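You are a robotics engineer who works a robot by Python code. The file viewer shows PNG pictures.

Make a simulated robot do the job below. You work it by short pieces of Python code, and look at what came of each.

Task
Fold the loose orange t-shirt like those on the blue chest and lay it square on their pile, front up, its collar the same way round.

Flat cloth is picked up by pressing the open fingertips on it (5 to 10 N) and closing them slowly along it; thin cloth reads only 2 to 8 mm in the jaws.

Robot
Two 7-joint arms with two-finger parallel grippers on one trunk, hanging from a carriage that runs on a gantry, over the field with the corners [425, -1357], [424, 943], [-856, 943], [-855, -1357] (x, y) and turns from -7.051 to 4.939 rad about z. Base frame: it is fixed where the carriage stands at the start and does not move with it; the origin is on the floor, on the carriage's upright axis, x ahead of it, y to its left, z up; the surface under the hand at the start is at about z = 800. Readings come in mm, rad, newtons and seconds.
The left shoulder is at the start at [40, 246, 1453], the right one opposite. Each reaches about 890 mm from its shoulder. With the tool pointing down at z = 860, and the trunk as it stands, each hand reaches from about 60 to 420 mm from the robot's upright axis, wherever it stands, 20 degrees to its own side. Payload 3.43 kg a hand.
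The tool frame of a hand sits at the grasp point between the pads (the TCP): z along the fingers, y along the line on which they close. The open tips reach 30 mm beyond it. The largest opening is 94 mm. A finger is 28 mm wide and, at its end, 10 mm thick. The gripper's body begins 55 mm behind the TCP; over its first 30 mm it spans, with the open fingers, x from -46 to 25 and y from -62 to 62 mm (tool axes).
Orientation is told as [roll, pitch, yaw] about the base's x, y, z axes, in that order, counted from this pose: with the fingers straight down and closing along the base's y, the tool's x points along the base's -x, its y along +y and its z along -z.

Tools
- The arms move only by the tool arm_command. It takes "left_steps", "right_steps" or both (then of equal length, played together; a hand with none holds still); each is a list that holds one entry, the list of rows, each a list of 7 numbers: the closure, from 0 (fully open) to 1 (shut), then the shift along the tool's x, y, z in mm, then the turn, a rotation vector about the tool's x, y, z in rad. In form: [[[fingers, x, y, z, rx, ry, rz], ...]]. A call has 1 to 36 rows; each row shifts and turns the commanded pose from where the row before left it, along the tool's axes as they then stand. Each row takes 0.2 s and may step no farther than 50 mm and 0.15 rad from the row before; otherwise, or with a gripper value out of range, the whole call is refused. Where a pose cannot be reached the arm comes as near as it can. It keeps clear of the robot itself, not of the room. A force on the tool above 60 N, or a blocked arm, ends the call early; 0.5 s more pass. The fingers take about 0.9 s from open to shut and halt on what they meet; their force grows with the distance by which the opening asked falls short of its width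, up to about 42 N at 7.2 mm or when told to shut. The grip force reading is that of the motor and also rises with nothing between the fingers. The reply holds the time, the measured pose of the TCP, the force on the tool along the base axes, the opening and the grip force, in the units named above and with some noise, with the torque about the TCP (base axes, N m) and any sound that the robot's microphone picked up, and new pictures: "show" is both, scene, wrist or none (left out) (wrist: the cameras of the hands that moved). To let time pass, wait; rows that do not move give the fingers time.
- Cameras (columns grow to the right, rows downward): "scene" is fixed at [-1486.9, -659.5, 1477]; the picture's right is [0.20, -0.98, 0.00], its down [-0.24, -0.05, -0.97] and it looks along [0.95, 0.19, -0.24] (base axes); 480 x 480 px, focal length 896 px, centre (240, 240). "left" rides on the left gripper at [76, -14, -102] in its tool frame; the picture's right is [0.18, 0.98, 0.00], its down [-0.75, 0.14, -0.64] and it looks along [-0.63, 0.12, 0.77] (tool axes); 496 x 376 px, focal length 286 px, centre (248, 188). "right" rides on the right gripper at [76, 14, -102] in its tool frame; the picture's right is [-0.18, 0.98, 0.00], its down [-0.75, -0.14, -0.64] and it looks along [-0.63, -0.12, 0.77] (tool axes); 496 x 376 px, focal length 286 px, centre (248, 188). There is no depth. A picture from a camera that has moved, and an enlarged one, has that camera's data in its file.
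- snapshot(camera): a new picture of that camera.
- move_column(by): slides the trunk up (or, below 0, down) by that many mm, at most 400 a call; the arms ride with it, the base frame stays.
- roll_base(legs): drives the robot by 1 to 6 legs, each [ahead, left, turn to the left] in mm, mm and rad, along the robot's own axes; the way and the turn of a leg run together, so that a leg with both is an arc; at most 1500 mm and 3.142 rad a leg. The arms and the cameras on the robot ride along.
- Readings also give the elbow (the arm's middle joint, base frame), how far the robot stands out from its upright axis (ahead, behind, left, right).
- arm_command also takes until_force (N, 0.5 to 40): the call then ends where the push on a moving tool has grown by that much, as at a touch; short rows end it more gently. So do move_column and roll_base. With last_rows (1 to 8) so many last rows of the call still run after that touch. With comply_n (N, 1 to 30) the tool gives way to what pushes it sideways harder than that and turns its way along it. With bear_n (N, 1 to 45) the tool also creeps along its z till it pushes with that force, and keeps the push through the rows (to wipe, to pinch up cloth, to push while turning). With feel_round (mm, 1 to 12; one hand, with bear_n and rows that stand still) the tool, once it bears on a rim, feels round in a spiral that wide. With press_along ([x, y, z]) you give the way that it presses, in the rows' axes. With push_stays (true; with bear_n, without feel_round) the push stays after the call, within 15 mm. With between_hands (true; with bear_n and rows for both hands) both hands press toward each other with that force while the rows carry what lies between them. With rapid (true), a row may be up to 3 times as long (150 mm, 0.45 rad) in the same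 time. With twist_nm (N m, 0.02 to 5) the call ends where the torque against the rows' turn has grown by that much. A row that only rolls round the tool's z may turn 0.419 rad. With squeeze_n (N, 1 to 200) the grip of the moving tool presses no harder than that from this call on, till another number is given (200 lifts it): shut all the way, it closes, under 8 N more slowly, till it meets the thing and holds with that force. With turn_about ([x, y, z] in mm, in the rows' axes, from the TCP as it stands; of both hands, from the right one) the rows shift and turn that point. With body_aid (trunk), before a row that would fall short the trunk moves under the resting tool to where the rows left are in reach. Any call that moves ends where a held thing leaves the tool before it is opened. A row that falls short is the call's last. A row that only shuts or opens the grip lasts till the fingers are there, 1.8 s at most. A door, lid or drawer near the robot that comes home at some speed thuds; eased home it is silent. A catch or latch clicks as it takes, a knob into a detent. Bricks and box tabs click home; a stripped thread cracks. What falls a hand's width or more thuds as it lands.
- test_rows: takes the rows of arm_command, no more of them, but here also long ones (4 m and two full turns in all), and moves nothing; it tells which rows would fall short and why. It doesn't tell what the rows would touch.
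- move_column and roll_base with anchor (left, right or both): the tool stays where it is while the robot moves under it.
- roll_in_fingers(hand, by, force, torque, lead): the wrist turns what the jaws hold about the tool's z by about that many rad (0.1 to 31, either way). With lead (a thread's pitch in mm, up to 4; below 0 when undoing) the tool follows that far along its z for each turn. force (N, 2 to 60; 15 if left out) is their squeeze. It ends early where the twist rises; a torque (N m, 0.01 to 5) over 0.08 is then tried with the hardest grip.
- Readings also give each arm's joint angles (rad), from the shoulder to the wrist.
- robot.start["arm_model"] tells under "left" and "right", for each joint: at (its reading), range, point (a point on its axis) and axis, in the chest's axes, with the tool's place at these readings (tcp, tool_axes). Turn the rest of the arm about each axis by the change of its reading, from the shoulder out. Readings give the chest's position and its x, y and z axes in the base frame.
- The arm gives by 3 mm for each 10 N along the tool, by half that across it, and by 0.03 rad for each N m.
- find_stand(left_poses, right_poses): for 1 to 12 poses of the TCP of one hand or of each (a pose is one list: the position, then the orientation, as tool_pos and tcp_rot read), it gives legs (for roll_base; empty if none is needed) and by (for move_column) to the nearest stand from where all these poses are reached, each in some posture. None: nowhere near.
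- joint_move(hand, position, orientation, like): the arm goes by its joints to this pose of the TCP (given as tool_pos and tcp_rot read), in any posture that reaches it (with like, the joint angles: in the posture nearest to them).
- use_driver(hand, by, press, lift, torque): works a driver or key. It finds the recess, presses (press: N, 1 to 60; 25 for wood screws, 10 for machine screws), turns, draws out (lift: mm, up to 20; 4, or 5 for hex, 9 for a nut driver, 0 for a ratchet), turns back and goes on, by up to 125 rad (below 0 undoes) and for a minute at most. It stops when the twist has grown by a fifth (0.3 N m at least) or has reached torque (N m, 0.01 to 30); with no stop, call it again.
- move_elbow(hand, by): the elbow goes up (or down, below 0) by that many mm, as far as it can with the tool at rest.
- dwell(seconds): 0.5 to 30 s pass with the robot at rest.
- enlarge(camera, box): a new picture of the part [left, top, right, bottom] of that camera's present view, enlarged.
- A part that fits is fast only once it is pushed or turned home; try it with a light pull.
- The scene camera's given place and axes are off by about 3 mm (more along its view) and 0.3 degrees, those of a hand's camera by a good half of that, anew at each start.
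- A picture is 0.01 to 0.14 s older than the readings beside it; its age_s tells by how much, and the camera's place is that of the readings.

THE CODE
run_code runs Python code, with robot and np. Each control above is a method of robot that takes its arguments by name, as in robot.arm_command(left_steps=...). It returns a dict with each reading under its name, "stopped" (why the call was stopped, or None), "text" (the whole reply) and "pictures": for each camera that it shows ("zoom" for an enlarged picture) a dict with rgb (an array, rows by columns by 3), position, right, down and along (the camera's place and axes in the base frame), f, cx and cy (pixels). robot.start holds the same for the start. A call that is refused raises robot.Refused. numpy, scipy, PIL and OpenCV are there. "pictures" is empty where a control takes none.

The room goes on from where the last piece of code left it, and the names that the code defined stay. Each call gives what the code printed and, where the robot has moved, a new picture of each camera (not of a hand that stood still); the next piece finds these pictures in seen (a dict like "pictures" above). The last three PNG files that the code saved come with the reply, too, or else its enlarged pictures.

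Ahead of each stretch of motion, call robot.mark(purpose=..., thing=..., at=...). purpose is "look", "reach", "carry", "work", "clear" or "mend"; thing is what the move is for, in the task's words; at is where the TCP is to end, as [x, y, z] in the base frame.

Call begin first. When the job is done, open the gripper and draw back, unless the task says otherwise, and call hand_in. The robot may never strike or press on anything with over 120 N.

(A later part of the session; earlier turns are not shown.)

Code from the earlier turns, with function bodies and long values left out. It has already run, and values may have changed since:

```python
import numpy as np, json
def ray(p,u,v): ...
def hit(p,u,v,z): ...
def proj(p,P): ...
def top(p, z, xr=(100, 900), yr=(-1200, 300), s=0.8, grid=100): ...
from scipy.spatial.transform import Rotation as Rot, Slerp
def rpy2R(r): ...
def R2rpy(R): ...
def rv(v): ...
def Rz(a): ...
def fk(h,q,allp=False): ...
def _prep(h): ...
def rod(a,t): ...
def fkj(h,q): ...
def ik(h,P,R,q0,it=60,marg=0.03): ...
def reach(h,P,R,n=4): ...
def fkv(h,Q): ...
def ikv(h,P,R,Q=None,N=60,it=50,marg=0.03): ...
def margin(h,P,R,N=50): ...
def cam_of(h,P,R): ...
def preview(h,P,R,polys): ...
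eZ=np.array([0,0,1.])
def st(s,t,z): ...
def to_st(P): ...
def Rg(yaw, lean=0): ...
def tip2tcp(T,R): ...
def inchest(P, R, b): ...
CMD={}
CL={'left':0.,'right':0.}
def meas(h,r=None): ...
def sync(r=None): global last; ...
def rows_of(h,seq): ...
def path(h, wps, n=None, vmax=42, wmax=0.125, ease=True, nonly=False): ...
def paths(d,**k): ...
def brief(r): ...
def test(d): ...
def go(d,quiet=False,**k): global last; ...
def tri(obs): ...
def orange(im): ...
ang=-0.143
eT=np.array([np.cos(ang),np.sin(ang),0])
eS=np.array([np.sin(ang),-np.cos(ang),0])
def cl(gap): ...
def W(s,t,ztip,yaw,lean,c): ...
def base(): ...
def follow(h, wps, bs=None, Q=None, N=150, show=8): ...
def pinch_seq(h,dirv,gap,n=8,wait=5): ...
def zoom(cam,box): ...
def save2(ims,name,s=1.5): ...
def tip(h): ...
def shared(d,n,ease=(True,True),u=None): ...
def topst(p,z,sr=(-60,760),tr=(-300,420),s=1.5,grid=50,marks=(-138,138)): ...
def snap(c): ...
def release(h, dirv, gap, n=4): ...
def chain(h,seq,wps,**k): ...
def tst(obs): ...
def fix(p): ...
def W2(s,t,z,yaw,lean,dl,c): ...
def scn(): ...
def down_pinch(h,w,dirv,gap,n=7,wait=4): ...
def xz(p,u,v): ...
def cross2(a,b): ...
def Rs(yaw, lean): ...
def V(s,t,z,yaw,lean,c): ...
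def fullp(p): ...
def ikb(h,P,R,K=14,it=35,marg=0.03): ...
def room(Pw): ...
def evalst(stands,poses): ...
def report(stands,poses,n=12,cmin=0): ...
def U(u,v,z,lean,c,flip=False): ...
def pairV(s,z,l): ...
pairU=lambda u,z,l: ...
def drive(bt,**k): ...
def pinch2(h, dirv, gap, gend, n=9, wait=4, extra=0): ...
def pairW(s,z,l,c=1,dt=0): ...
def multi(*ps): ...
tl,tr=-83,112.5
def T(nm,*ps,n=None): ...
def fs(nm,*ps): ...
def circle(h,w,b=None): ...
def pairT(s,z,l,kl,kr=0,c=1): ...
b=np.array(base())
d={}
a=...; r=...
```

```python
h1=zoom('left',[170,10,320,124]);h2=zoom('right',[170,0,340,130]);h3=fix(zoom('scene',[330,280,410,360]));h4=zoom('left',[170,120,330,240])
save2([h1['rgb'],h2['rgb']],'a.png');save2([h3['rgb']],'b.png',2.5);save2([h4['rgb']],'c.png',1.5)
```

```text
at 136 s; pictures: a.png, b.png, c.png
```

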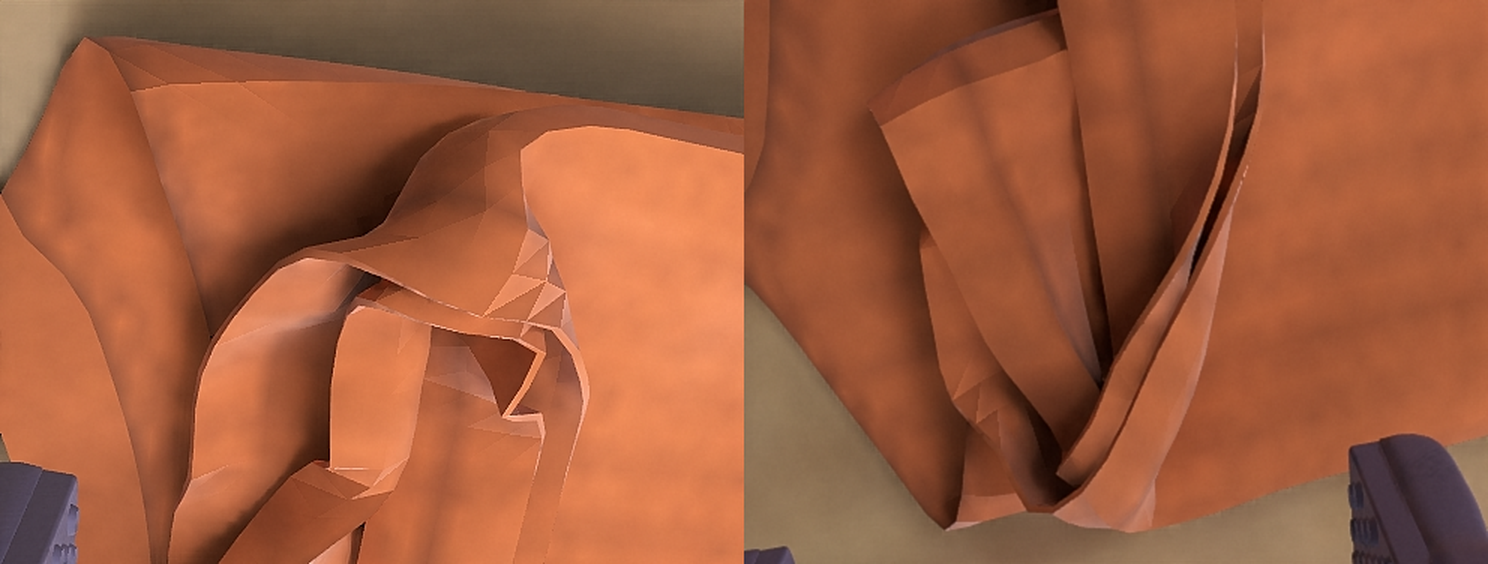

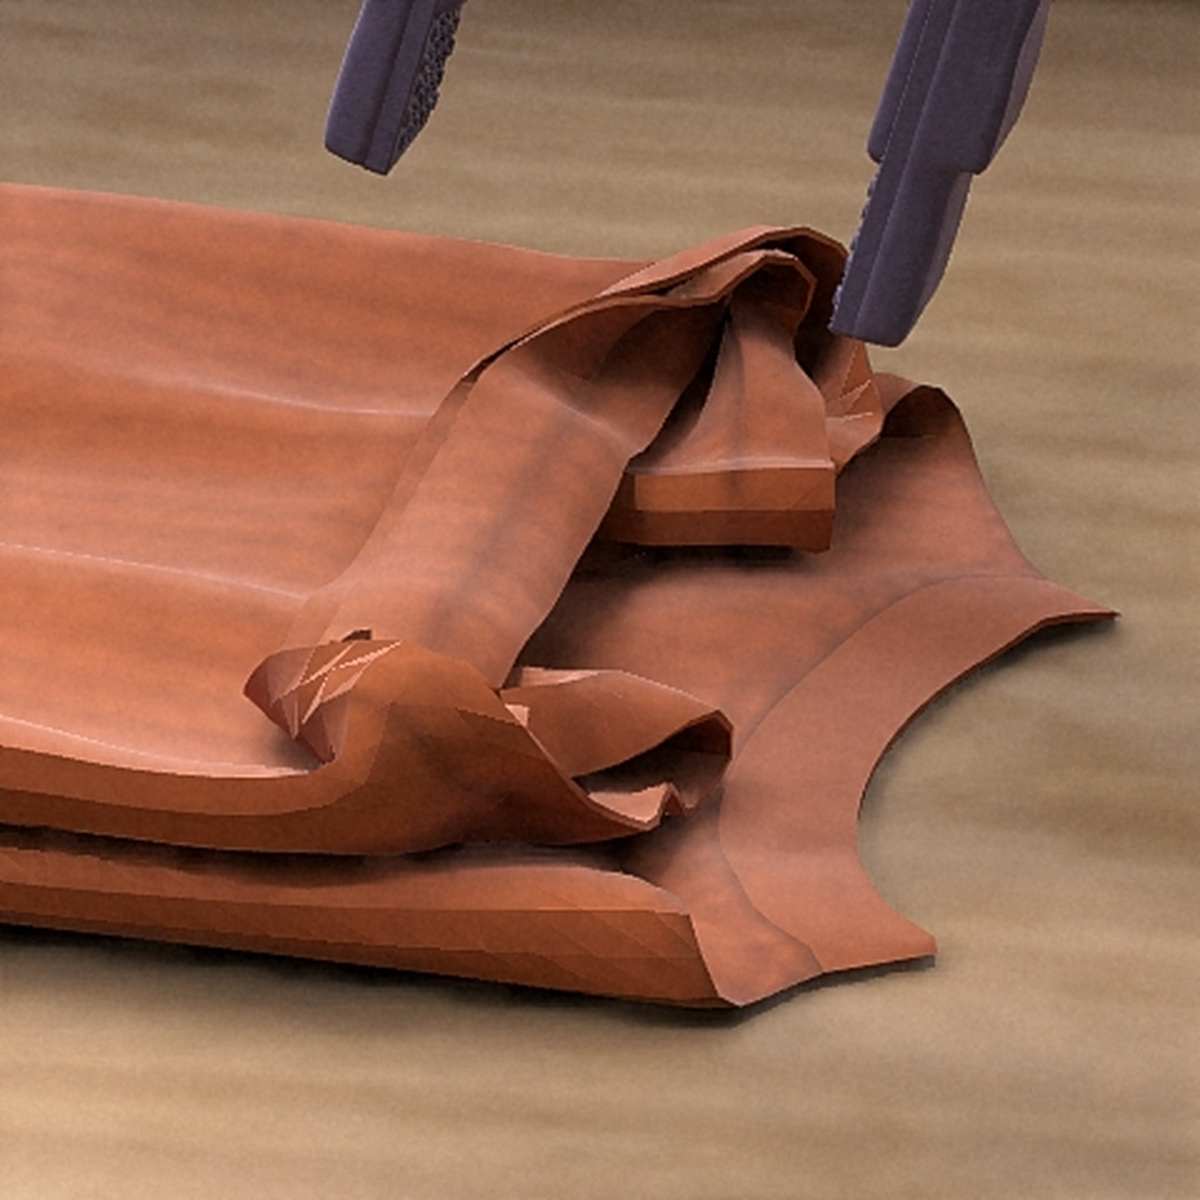

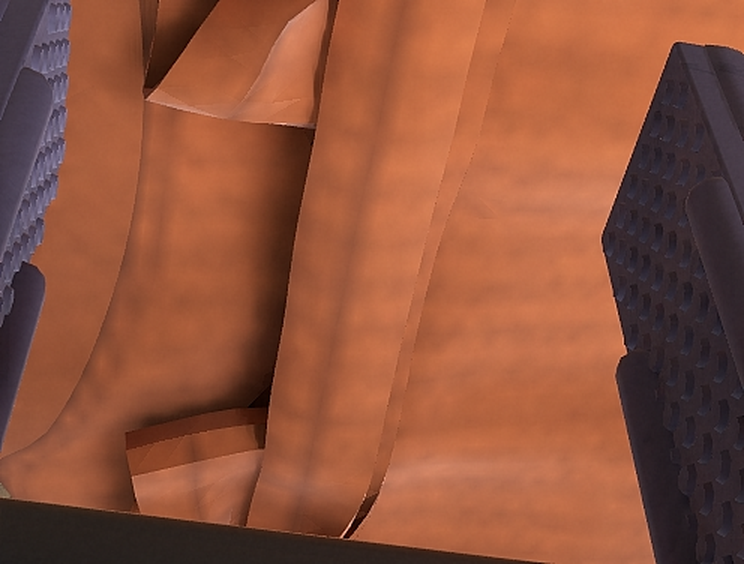

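```python
ln=-0.04
d=paths({'left':[V(585,-72,865,ang,.05,cl(12)),V(568,-72,840,ang,ln,cl(6)),V(568,-72,817,ang,ln,cl(6))],'right':[V(590,108,865,ang,.05,cl(12)),V(575,108,840,ang,ln,cl(6)),V(575,108,819,ang,ln,cl(6))]},vmax=22,wmax=.1)
robot.mark(purpose='mend',thing='curled hem of the orange t-shirt',at=V(612,108,813,ang,ln,0)[0].round().tolist())
def spread(h,dirv,g0,g1,n=10,wait=4):
    P,R=CMD[h];y=R[:,1]*np.sign(R[:,1]@dirv);seq=[(P,R,cl(g0))]*wait
    for k in range(1,n+2):
        seq.append((P+y*(g1-g0)/2*(k-1)/n,R,cl(g0+(g1-g0)*min(1,k/n))))
    return seq+[seq[-1]]
if 'every row' in test(d)['text']:
    r=go(d)
    h3=fix(zoom('scene',[320,280,400,360]));save2([zoom('left',[120,10,360,192])['rgb'],zoom('right',[120,10,360,192])['rgb']],'a.png');save2([h3['rgb']],'b.png',2)
```

```text
every row is in reach
left dev 1.8 mm 0.003 rad
right dev 1.1 mm 0.002 rad
t 138.3 stopped: None
  left [ 371.4 -493.2  847.2] [-0.038  0.002 -0.143] F [0.7, 0.4, -0.3] gap 5.3 gf 0.1 q [-0.05  0.12 -0.9   1.4  -0.26 -1.27  0.14]
  right [ 548.4 -526.6  848.8] [-0.04  -0.002 -0.143] F [-1.5, -0.2, -1.1] gap 5.3 gf 0.0 q [-0.18  0.1  -0.3   1.47 -0.1  -1.31  1.42]
at 139 s; pictures: scene, right, left, a.png, b.png
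```

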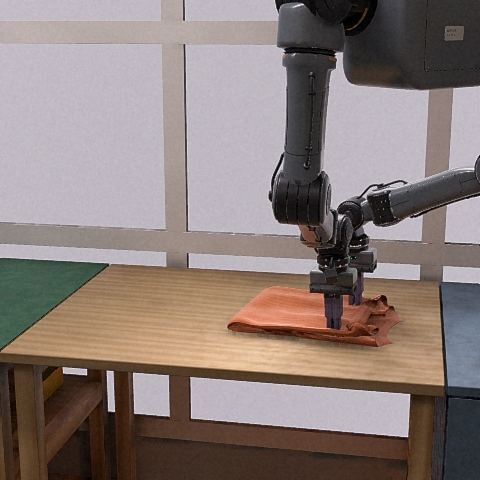

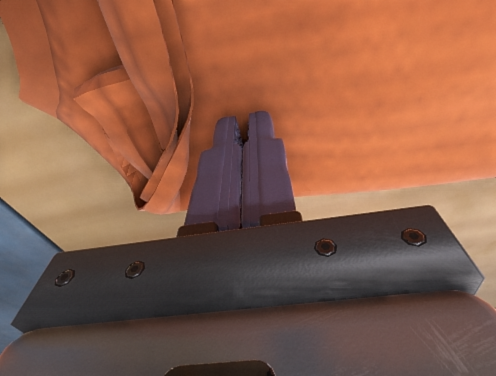

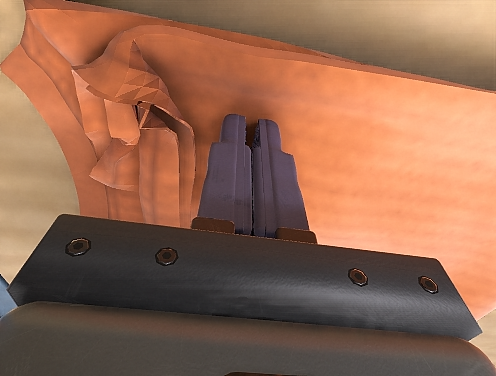

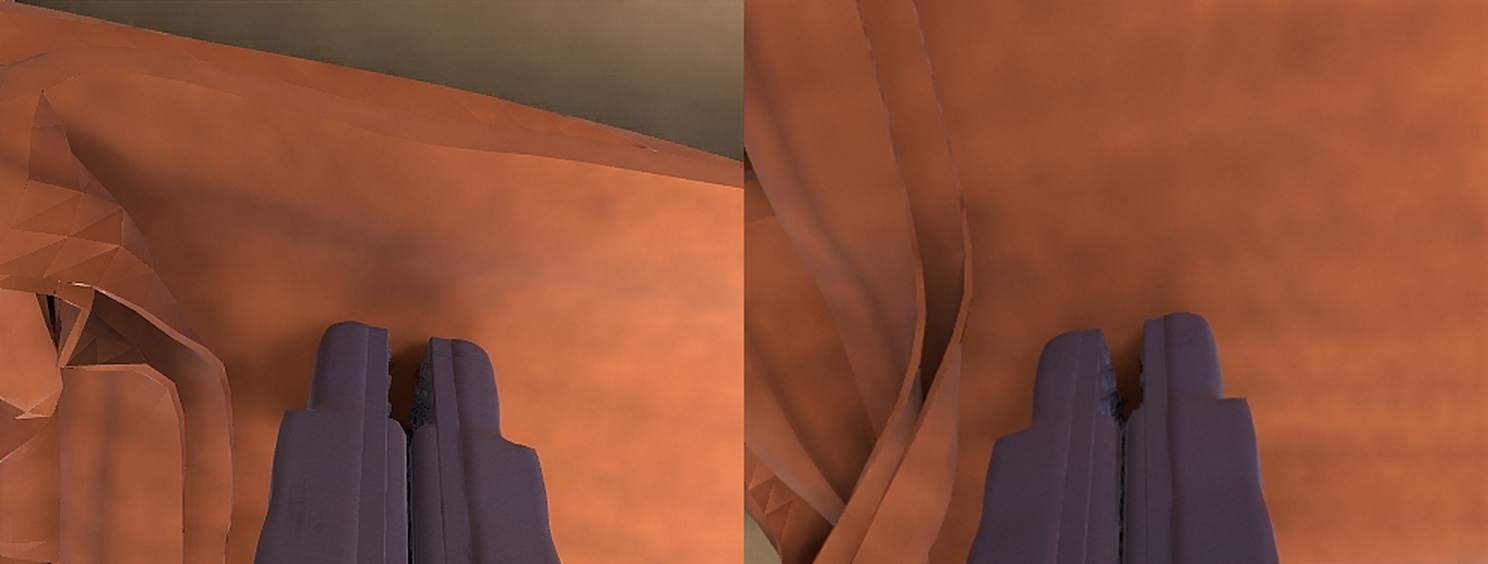

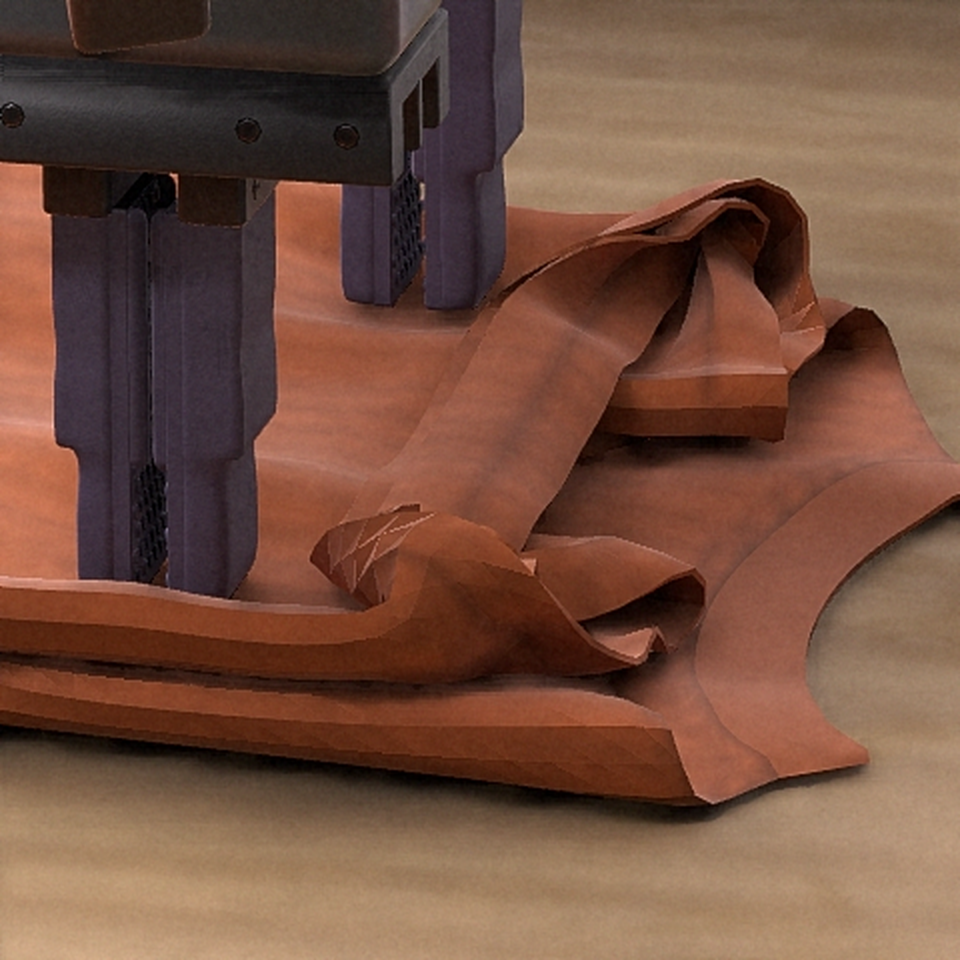

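```python
r=go({'left':spread('left',eS,6,84,wait=6),'right':spread('right',eS,6,80,wait=6)},bear_n=4)
print(to_st(tip('left')),to_st(tip('right')))
h3=fix(zoom('scene',[320,280,410,370]));save2([zoom('left',[90,0,390,228])['rgb'],zoom('right',[90,0,390,228])['rgb']],'a.png');save2([h3['rgb']],'b.png',2)
```

```text
left dev 8.4 mm 0.010 rad
right dev 9.1 mm 0.006 rad
t 144.0 stopped: None
  left [ 366.5 -529.8  841.1] [-0.031 -0.004 -0.141] F [0.7, 1.2, 3.3] gap 84.4 gf 0.8 q [-0.05  0.12 -1.01  1.39 -0.18 -1.25  0.18]
  right [ 543.9 -562.6  841.6] [-0.035 -0.004 -0.143] F [-0.3, 2.4, 2.3] gap 80.6 gf 0.5 q [-0.27  0.12 -0.27  1.53 -0.11 -1.27  1.41]
[602.9823452  -70.80170102 811.11465373] [610.28589972 109.46011686 811.61861298]
at 145 s; pictures: scene, right, left, a.png, b.png
```

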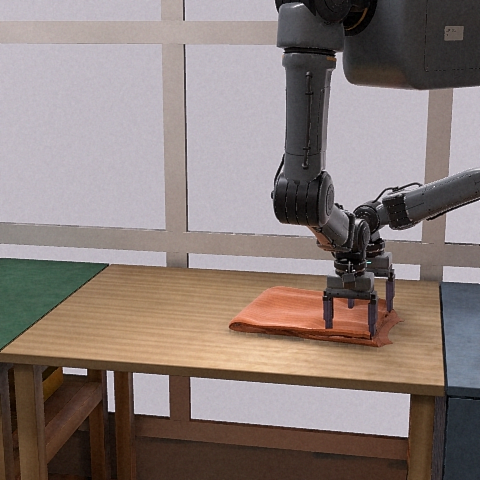

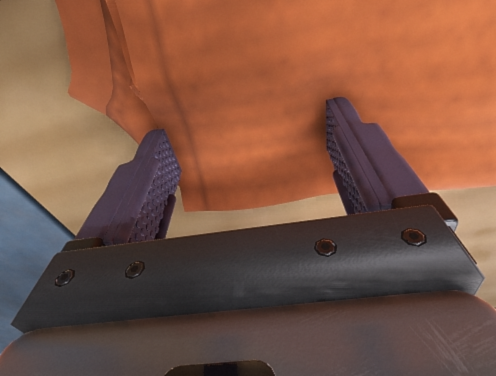

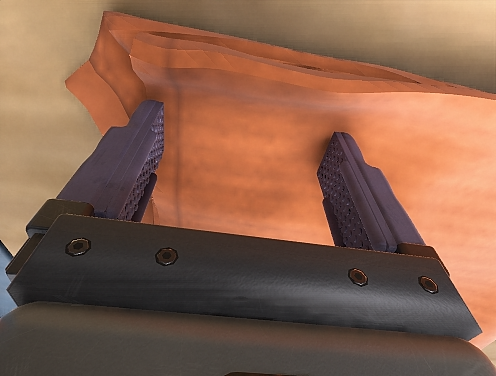

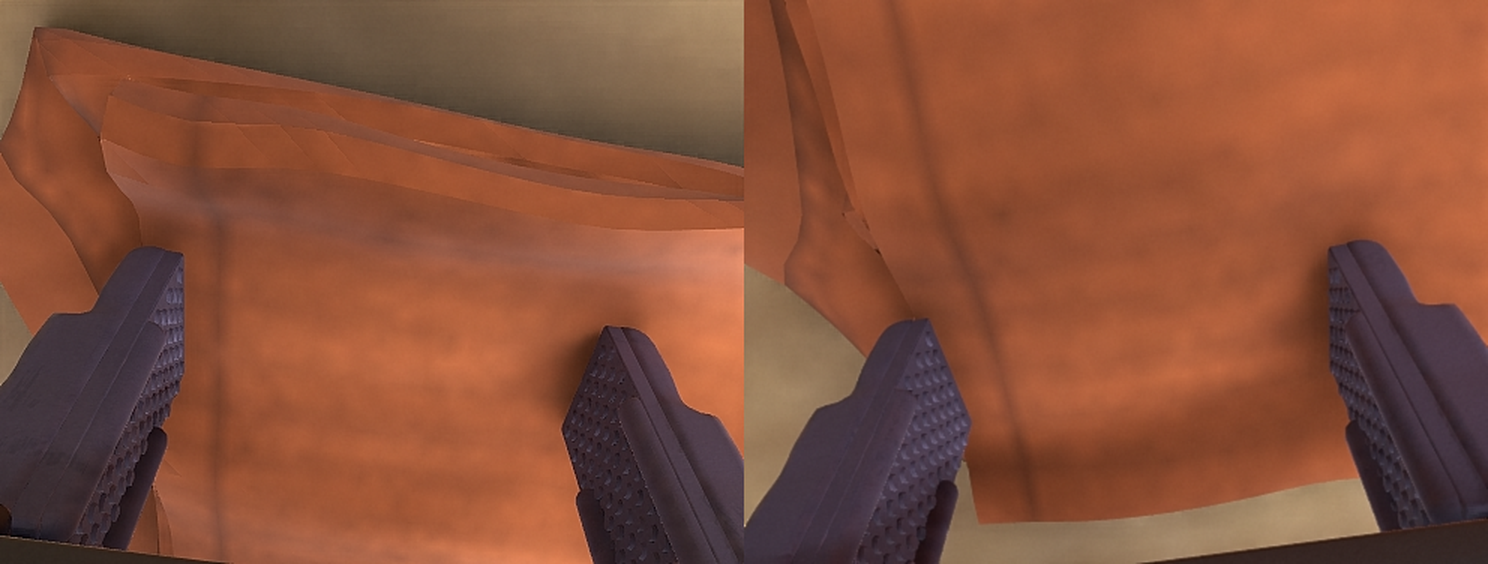

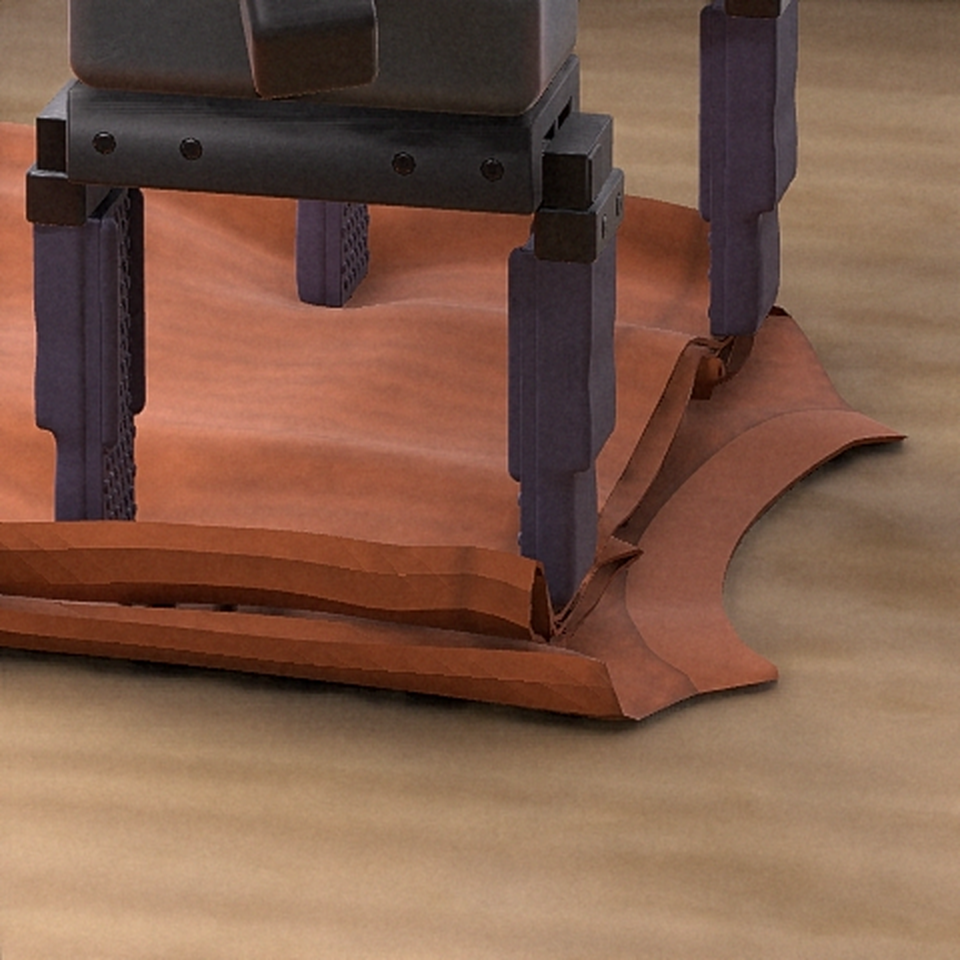

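```python
tl,tr=-92,116
def pairX(s,z,l,kl=0,dt=0,c=1,kr=0):
    o=pairT(s,z,l,kl,kr,c);return {h:(w[0]+dt*eT,w[1],w[2]) for h,w in o.items()}
import re
def TT(nm,*ps,sub=3):
    d={}
    for h in ('left','right'):
        seq=[];p0,r0=CMD[h]
        for p in ps:
            p1,r1,c=p[h];w=Rot.from_matrix(r0.T@r1).as_rotvec()
            seq+=[(p0+(p1-p0)*k/sub,r0@rv(w*k/sub),c) for k in range(1,sub+1)];p0,r0=p1,r1
        d[h]=seq
    r=robot.test_rows(**{h+'_steps':[rows_of(h,s)] for h,s in d.items()})
    t=re.sub(r'; with body_aid[^)]*','',r['text']).replace('hand would fall short','').replace('\n',' || ');print(nm,':',t);return 'every row' in t
lift=[pairX(620,808,.33),pairX(500,930,.25,.05),pairX(380,1090,.2,.3)]
TT('hang 380',*lift,pairX(380,1110,.2,.35))
TT('hang 430',*lift,pairX(430,1110,.2,.45))
for s in (280,240): 
  for l in (0,-.2): TT('mid %d %.1f'%(s,l),*lift,pairX(380,1110,.2,.35),pairX(s,955,l,.1))
for (D,dt,C) in ((240,0,0),(300,40,0),(360,70,0),(200,40,100),(260,40,100),(120,40,150)):
  for l in (-.5,-.75):
    TT('D%d dt%d C%d l%.2f'%(D,dt,C,l),*lift,pairX(380,1110,.2,.35),pairX(245,955,0,.1),pairX(245+D,955+C,0,.1,dt),pairX(100+D,820+C,l,0,dt))
```

```text
hang 380 : every row is in reach
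hang 430 : every row is in reach
mid 280 0.0 : every row is in reach
mid 280 -0.2 : right : row 15 (row 15: the arm is stretched; short by 7.0 mm and 0.017 rad; the last pose is in reach with the trunk moved by -150.0 mm)
mid 240 0.0 : right : row 15 (row 15: the arm is stretched; short by 3.0 mm and 0.0 rad; the last pose is in reach with the trunk moved by -150.0 mm)
mid 240 -0.2 : right : row 15 (row 15: the arm is stretched; short by 35.0 mm and 0.07 rad; the last pose is in reach with the trunk moved by -150.0 mm)
D240 dt0 C0 l-0.50 : right : row 21 (row 21: the arm is stretched; short by 69.0 mm and 0.175 rad; the last pose is in reach with the trunk moved by -200.0 mm)
D240 dt0 C0 l-0.75 : left : row 21 (row 21: joint 3 at its end (1 is at the shoulder); short by 29.0 mm and 0.105 rad; the last pose is in reach with the trunk moved by -150.0 mm) || right : row 20, 21 (row 20: the arm is stretched; short by 21.0 mm and 0.07 rad; no clear posture reaches the last pose from here)
D300 dt40 C0 l-0.50 : right : row 21 (row 21: the arm is stretched; short by 42.0 mm and 0.105 rad; the last pose is in reach with the trunk moved by -200.0 mm)
D300 dt40 C0 l-0.75 : left : row 21 (row 21: joint 3 at its end (1 is at the shoulder); short by 21.0 mm and 0.07 rad; the last pose is in reach with the trunk moved by -100.0 mm) || right : row 21 (row 21: the arm is stretched; short by 70.0 mm and 0.244 rad; the last pose is in reach with the trunk moved by -200.0 mm)
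D360 dt70 C0 l-0.50 : right : row 21 (row 21: the arm is stretched; short by 16.0 mm and 0.035 rad; the last pose is in reach with the trunk moved by -150.0 mm)
D360 dt70 C0 l-0.75 : left : row 21 (row 21: joint 3 at its end (1 is at the shoulder); short by 12.0 mm and 0.035 rad; the last pose is in reach with the trunk moved by -100.0 mm) || right : row 21 (row 21: the arm is stretched; short by 47.0 mm and 0.157 rad; the last pose is in reach with the trunk moved by -150.0 mm)
D200 dt40 C100 l-0.50 : right : row 21 (row 21: the arm is stretched; short by 57.0 mm and 0.14 rad; the last pose is in reach with the trunk moved by -200.0 mm)
D200 dt40 C100 l-0.75 : left : row 21 (row 21: joint 3 at its end (1 is at the shoulder); short by 18.0 mm and 0.07 rad; the last pose is in reach with the trunk moved by -100.0 mm) || right : row 20, 21 (row 20: the arm is stretched; short by 10.0 mm and 0.035 rad; no clear posture reaches the last pose from here)
D260 dt40 C100 l-0.50 : right : row 21 (row 21: the arm is stretched; short by 21.0 mm and 0.052 rad; the last pose is in reach with the trunk moved by -100.0 mm)
D260 dt40 C100 l-0.75 : right : row 21 (row 21: the arm is stretched; short by 54.0 mm and 0.175 rad; the last pose is in reach with the trunk moved by -200.0 mm)
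D120 dt40 C150 l-0.50 : right : row 20, 21 (row 20: the arm is stretched; short by 21.0 mm and 0.052 rad; no clear posture reaches the last pose from here)
D120 dt40 C150 l-0.75 : left : row 21 (row 21: joint 3 at its end (1 is at the shoulder); short by 41.0 mm and 0.14 rad; the last pose is in reach with the trunk moved by -100.0 mm) || right : row 20, 21 (row 20: the arm is stretched; short by 41.0 mm and 0.14 rad; no clear posture reaches the last pose from here)
at 150 s; pictures: scene
```

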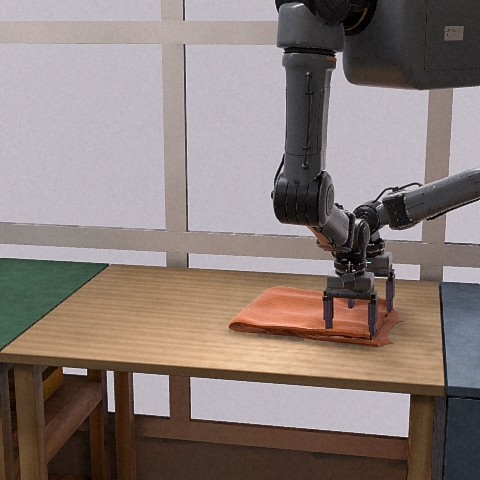

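```python
pre=lift+[pairX(420,1110,.2,.42),pairX(290,965,0,.1)]
for (se,dt,C) in ((500,40,60),(500,70,100),(540,40,60),(540,70,35),(580,40,35),(580,0,35),(540,0,100),(460,70,130)):
  for l in (-.55,-.75):
    TT('se%d dt%d C%d l%.2f'%(se,dt,C,l),*pre,pairX(se+145,965+C,0,.1,dt),pairX(se,820+C,l,0,dt))
```

```text
se500 dt40 C60 l-0.55 : every row is in reach
se500 dt40 C60 l-0.75 : every row is in reach
se500 dt70 C100 l-0.55 : every row is in reach
se500 dt70 C100 l-0.75 : right : row 19, 20, 21 (row 19: joint 6 at its end (1 is at the shoulder); short by 19.0 mm and 0.07 rad; another posture of the arm reaches the last pose)
se540 dt40 C60 l-0.55 : every row is in reach
se540 dt40 C60 l-0.75 : every row is in reach
se540 dt70 C35 l-0.55 : every row is in reach
se540 dt70 C35 l-0.75 : every row is in reach
se580 dt40 C35 l-0.55 : every row is in reach
se580 dt40 C35 l-0.75 : every row is in reach
se580 dt0 C35 l-0.55 : every row is in reach
se580 dt0 C35 l-0.75 : every row is in reach
se540 dt0 C100 l-0.55 : left : row 18 (row 18: the arm would meet the robot's body; short by 18.0 mm and 0.0 rad; another posture of the arm reaches the last pose)
se540 dt0 C100 l-0.75 : left : row 18 (row 18: the arm would meet the robot's body; short by 18.0 mm and 0.0 rad; another posture of the arm reaches the last pose) || right : row 19, 20, 21 (row 19: joint 6 at its end (1 is at the shoulder); short by 7.0 mm and 0.017 rad; another posture of the arm reaches the last pose)
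se460 dt70 C130 l-0.55 : right : row 18, 19, 20, 21 (row 18: joint 6 at its end (1 is at the shoulder); short by 38.0 mm and 0.0 rad; another posture of the arm reaches the last pose)
se460 dt70 C130 l-0.75 : right : row 18, 19, 20, 21 (row 18: joint 6 at its end (1 is at the shoulder); short by 38.0 mm and 0.0 rad; another posture of the arm reaches the last pose)
at 152 s; pictures: scene
```

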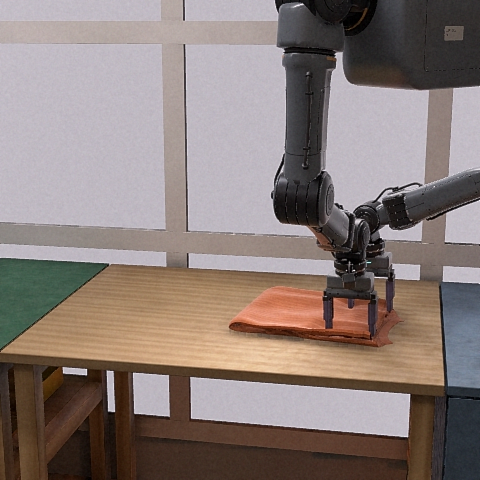

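```python
def EP(s,t,z,gap,lean,c=None):
    R=Rs(ang,lean);y=R[:,1]*np.sign(R[:,1]@eS)
    return (st(s,t,z)+y*gap/2-30*R[:,2],R,cl(gap) if c is None else c)
g=62;Es={'left':(607,-92),'right':(600,116)};dH={'left':7.6,'right':8.0}
th=lambda h,gap:np.arcsin(dH[h]/(gap+8))
d={}
for h in Es:
    P,R=CMD[h];d[h]=[(P+22*eZ,R,CL[h]),EP(*Es[h],842,g,th(h,g)),EP(*Es[h],816,g,th(h,g))]
d=paths(d,vmax=16)
robot.mark(purpose='reach',thing='shoulders of the folded orange t-shirt',at=d['right'][-1][0].round().tolist())
if 'every row' in test(d)['text']:
    r=go(d)
    h3=fix(zoom('scene',[320,280,410,370]));save2([zoom('left',[90,0,390,228])['rgb'],zoom('right',[90,0,390,228])['rgb']],'a.png');save2([h3['rgb']],'b.png',2)
    save2([topst(snap('left'),806,(560,720),(-150,10),4,grid=20),topst(snap('right'),806,(560,720),(30,190),4,grid=20)],'c.png',1)
```

```text
every row is in reach
left dev 2.7 mm 0.010 rad
right dev 1.6 mm 0.005 rad
t 154.1 stopped: None
  left [ 338.7 -567.6  841.6] [ 0.099  0.003 -0.141] F [0.9, -0.8, 1.5] gap 62.3 gf 0.1 q [ 0.04  0.19 -1.38  1.42  0.04 -1.28  0.33]
  right [ 546.3 -589.5  841.4] [ 0.11   0.    -0.145] F [-0.1, -0.1, 1.0] gap 62.3 gf 0.1 q [-0.41  0.1  -0.13  1.62 -0.18 -1.09  1.34]
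at 154 s; pictures: scene, right, left, a.png, b.png, c.png
```

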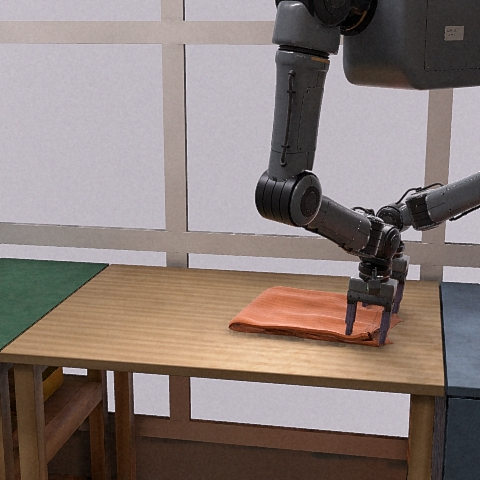

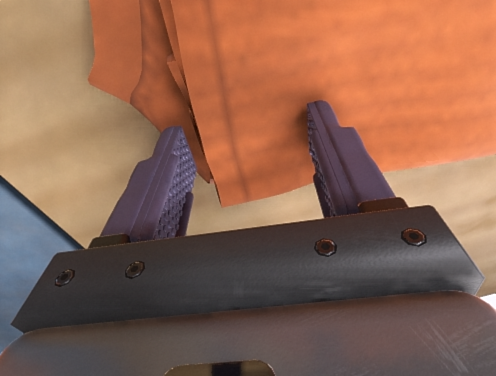

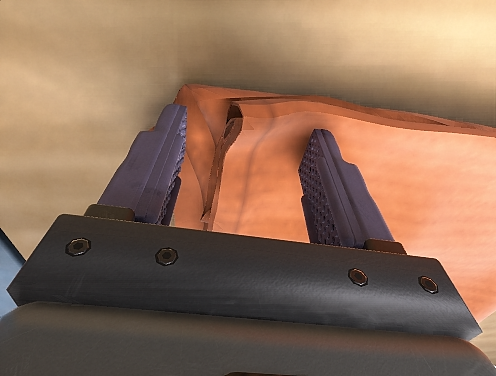

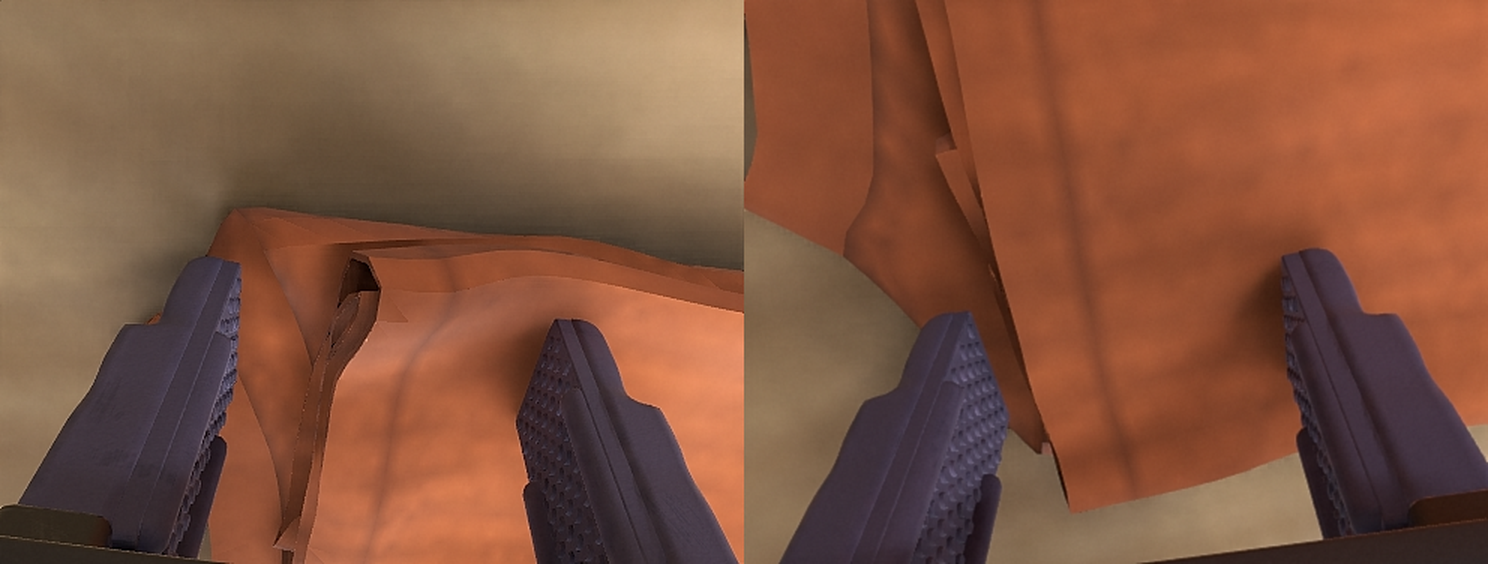

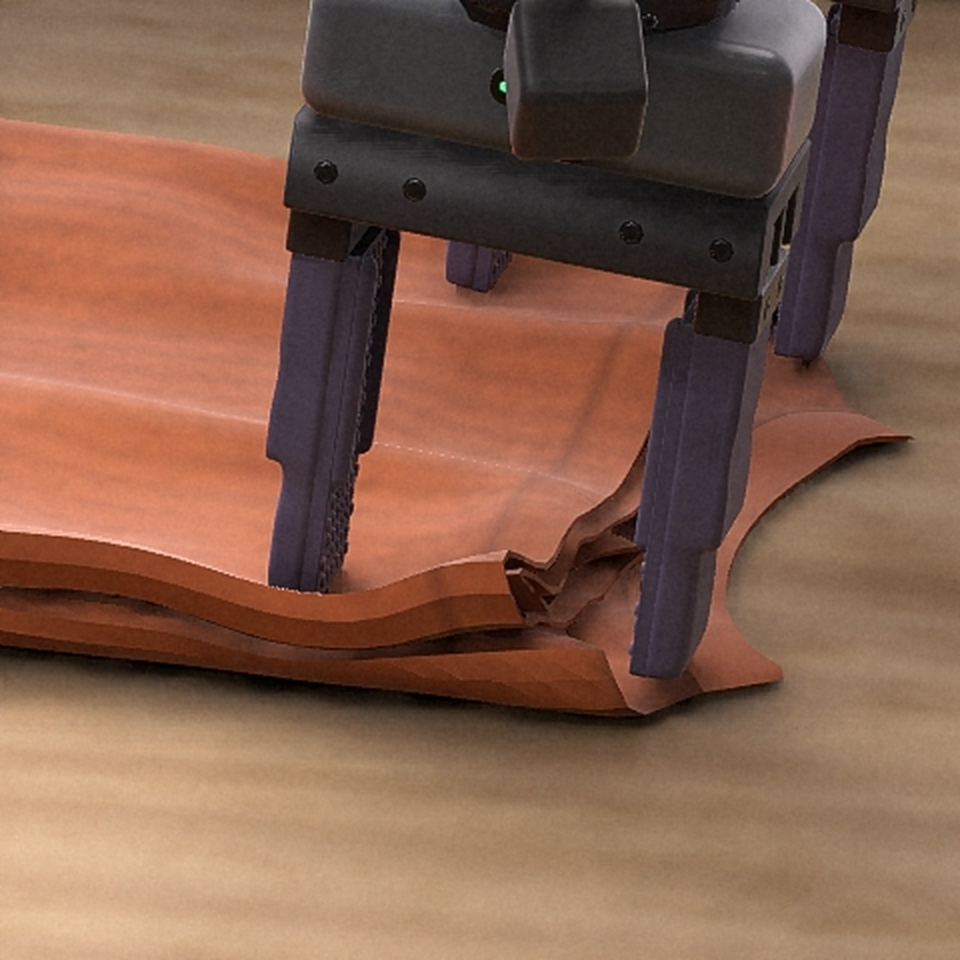

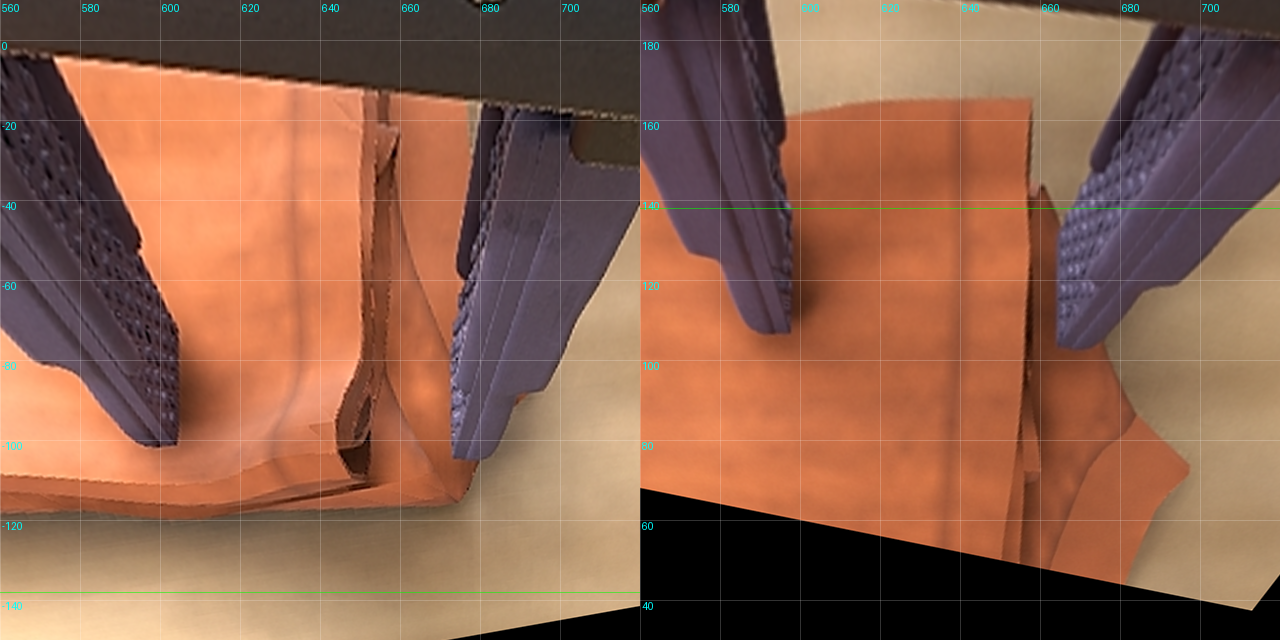

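```python
sync();Es={'left':(607,-92),'right':(598,113)}
r=go({h:path(h,[EP(*Es[h],812,g,th(h,g))],n=2) for h in Es},quiet=True)
def scoop(h,n=11,gend=15,wait=4,extra=3):
    s,t=Es[h];seq=[EP(s,t,812,g,th(h,g))]*wait;step=g/n
    for k in range(1,n+2):
        gg=max(0,g-step*k);ga=max(gend,g-step*(k-1))
        seq.append(EP(s-extra*min(1,k/2),t,812,ga,th(h,ga),c=cl(gg)))
    return seq+[seq[-1]]*2
d={h:scoop(h) for h in Es}
if 'every row' in test(d)['text']:
    r=go(d,bear_n=9)
    print(to_st(tip('left')),to_st(tip('right')))
    h3=fix(zoom('scene',[320,280,410,370]));save2([zoom('left',[130,10,370,192])['rgb'],zoom('right',[130,10,370,192])['rgb']],'a.png');save2([h3['rgb']],'b.png',2)
```

```text
every row is in reach
left dev 4.0 mm 0.013 rad
right dev 2.3 mm 0.010 rad
t 159.0 stopped: None
  left [ 345.5 -547.6  835.5] [ 0.333 -0.01  -0.15 ] F [1.3, -4.5, 6.1] gap 9.1 gf 41.1 q [ 0.23  0.14 -1.72  1.33  0.27 -1.35  0.42]
  right [ 547.6 -566.6  835.3] [ 0.353  0.007 -0.136] F [-1.4, -3.3, 9.7] gap 9.9 gf 41.1 q [-0.44  0.06 -0.05  1.58 -0.3  -0.8   1.34]
[612.85965951 -88.82026764 807.14943883] [602.29818923 113.30283262 807.15049586]
at 159 s; pictures: scene, right, left, a.png, b.png
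```

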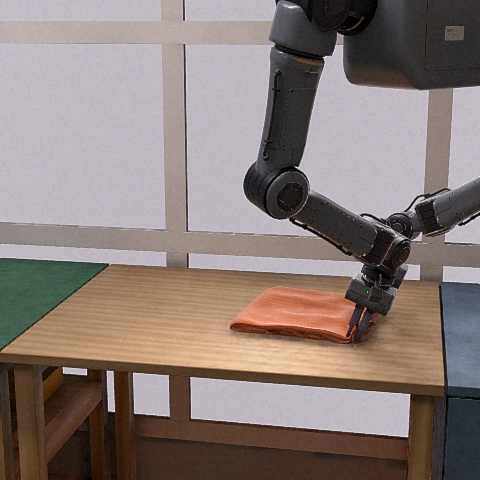

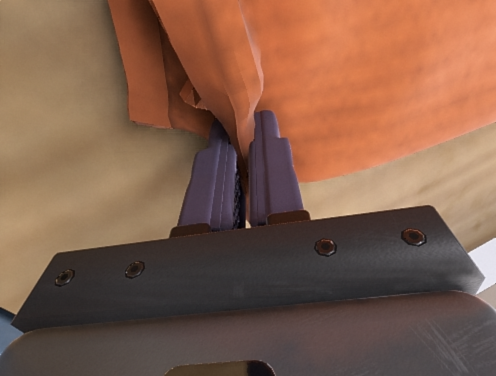

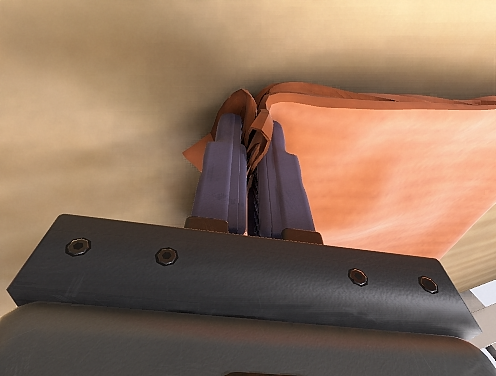

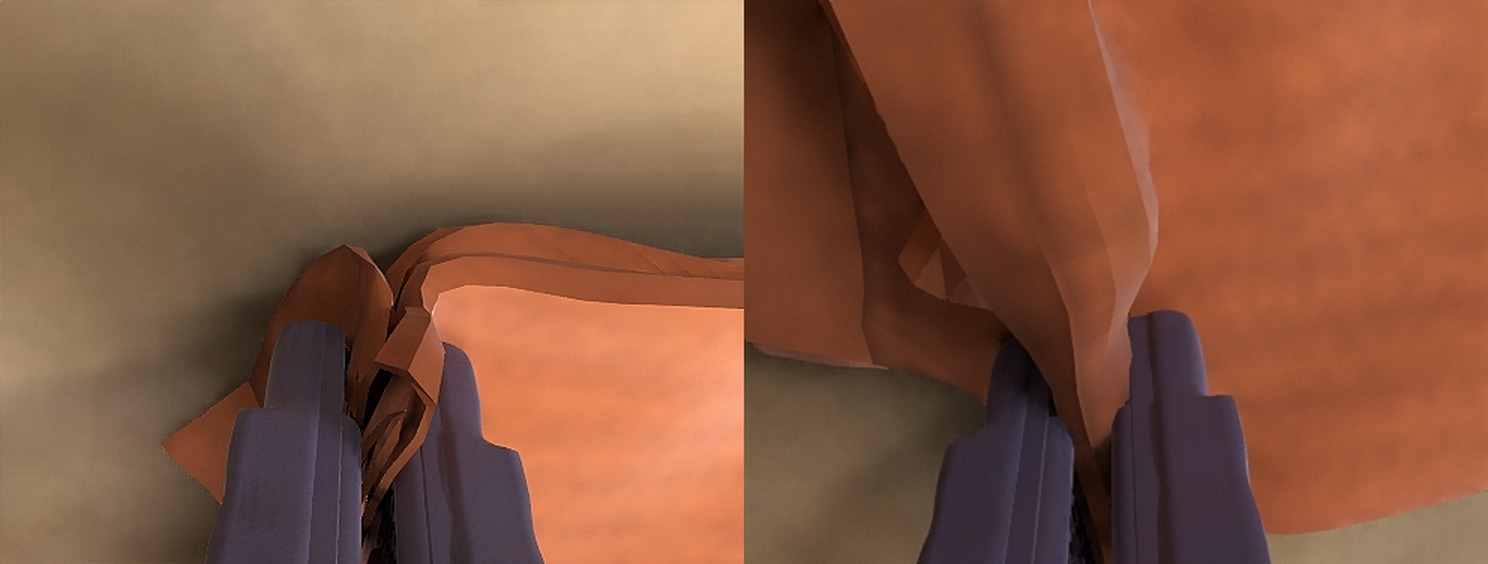

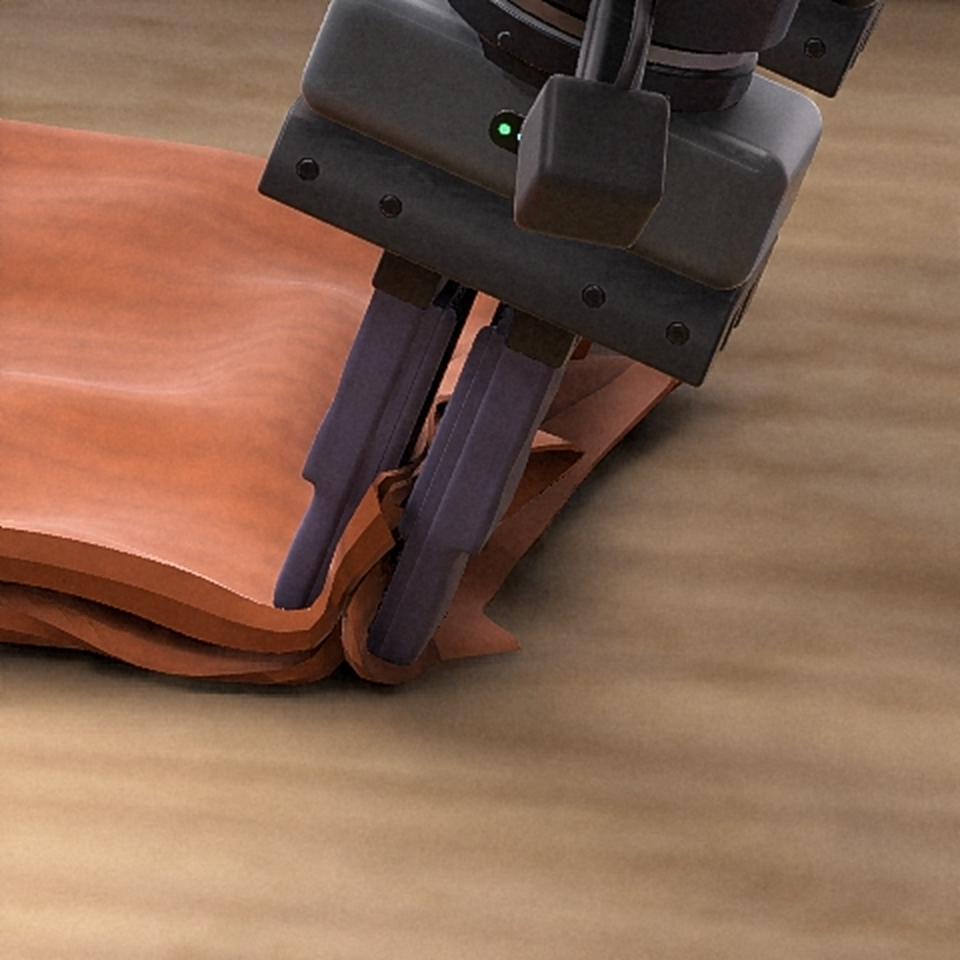

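```python
tl,tr=-89,113.3;DS={'left':5.3,'right':-5.3}
def pairY(s,z,l,kl=0,dt=0,c=1):
    o=pairX(s,z,l,kl,dt,c);return {h:(w[0]+DS[h]*eS,w[1],w[2]) for h,w in o.items()}
d=shared(multi(pairY(590,845,.32),pairY(520,925,.25,.03)),9,u=[0,.5,1.6])
robot.mark(purpose='carry',thing='folded orange t-shirt',at=U(280,-103,860,.6,1)[0].round().tolist())
if 'every row' in test(d)['text']:
    r=go(d)
    h3=fix(zoom('scene',[220,220,400,400]));save2([h3['rgb']],'b.png',2)
```

```text
every row is in reach
left dev 3.9 mm 0.017 rad
right dev 1.8 mm 0.007 rad
t 161.9 stopped: None
  left [ 356.2 -456.5  951. ] [ 0.26  -0.017 -0.138] F [0.5, 0.1, -0.4] gap 8.7 gf 38.6 q [ 0.17  0.38 -1.33  1.81  0.14 -1.55  0.18]
  right [ 559.3 -477.2  952.6] [ 0.255 -0.002 -0.148] F [-1.5, -0.2, 0.1] gap 9.9 gf 40.4 q [-0.29  0.   -0.16  1.82 -0.2  -1.3   1.37]
at 162 s; pictures: scene, right, left, b.png
```

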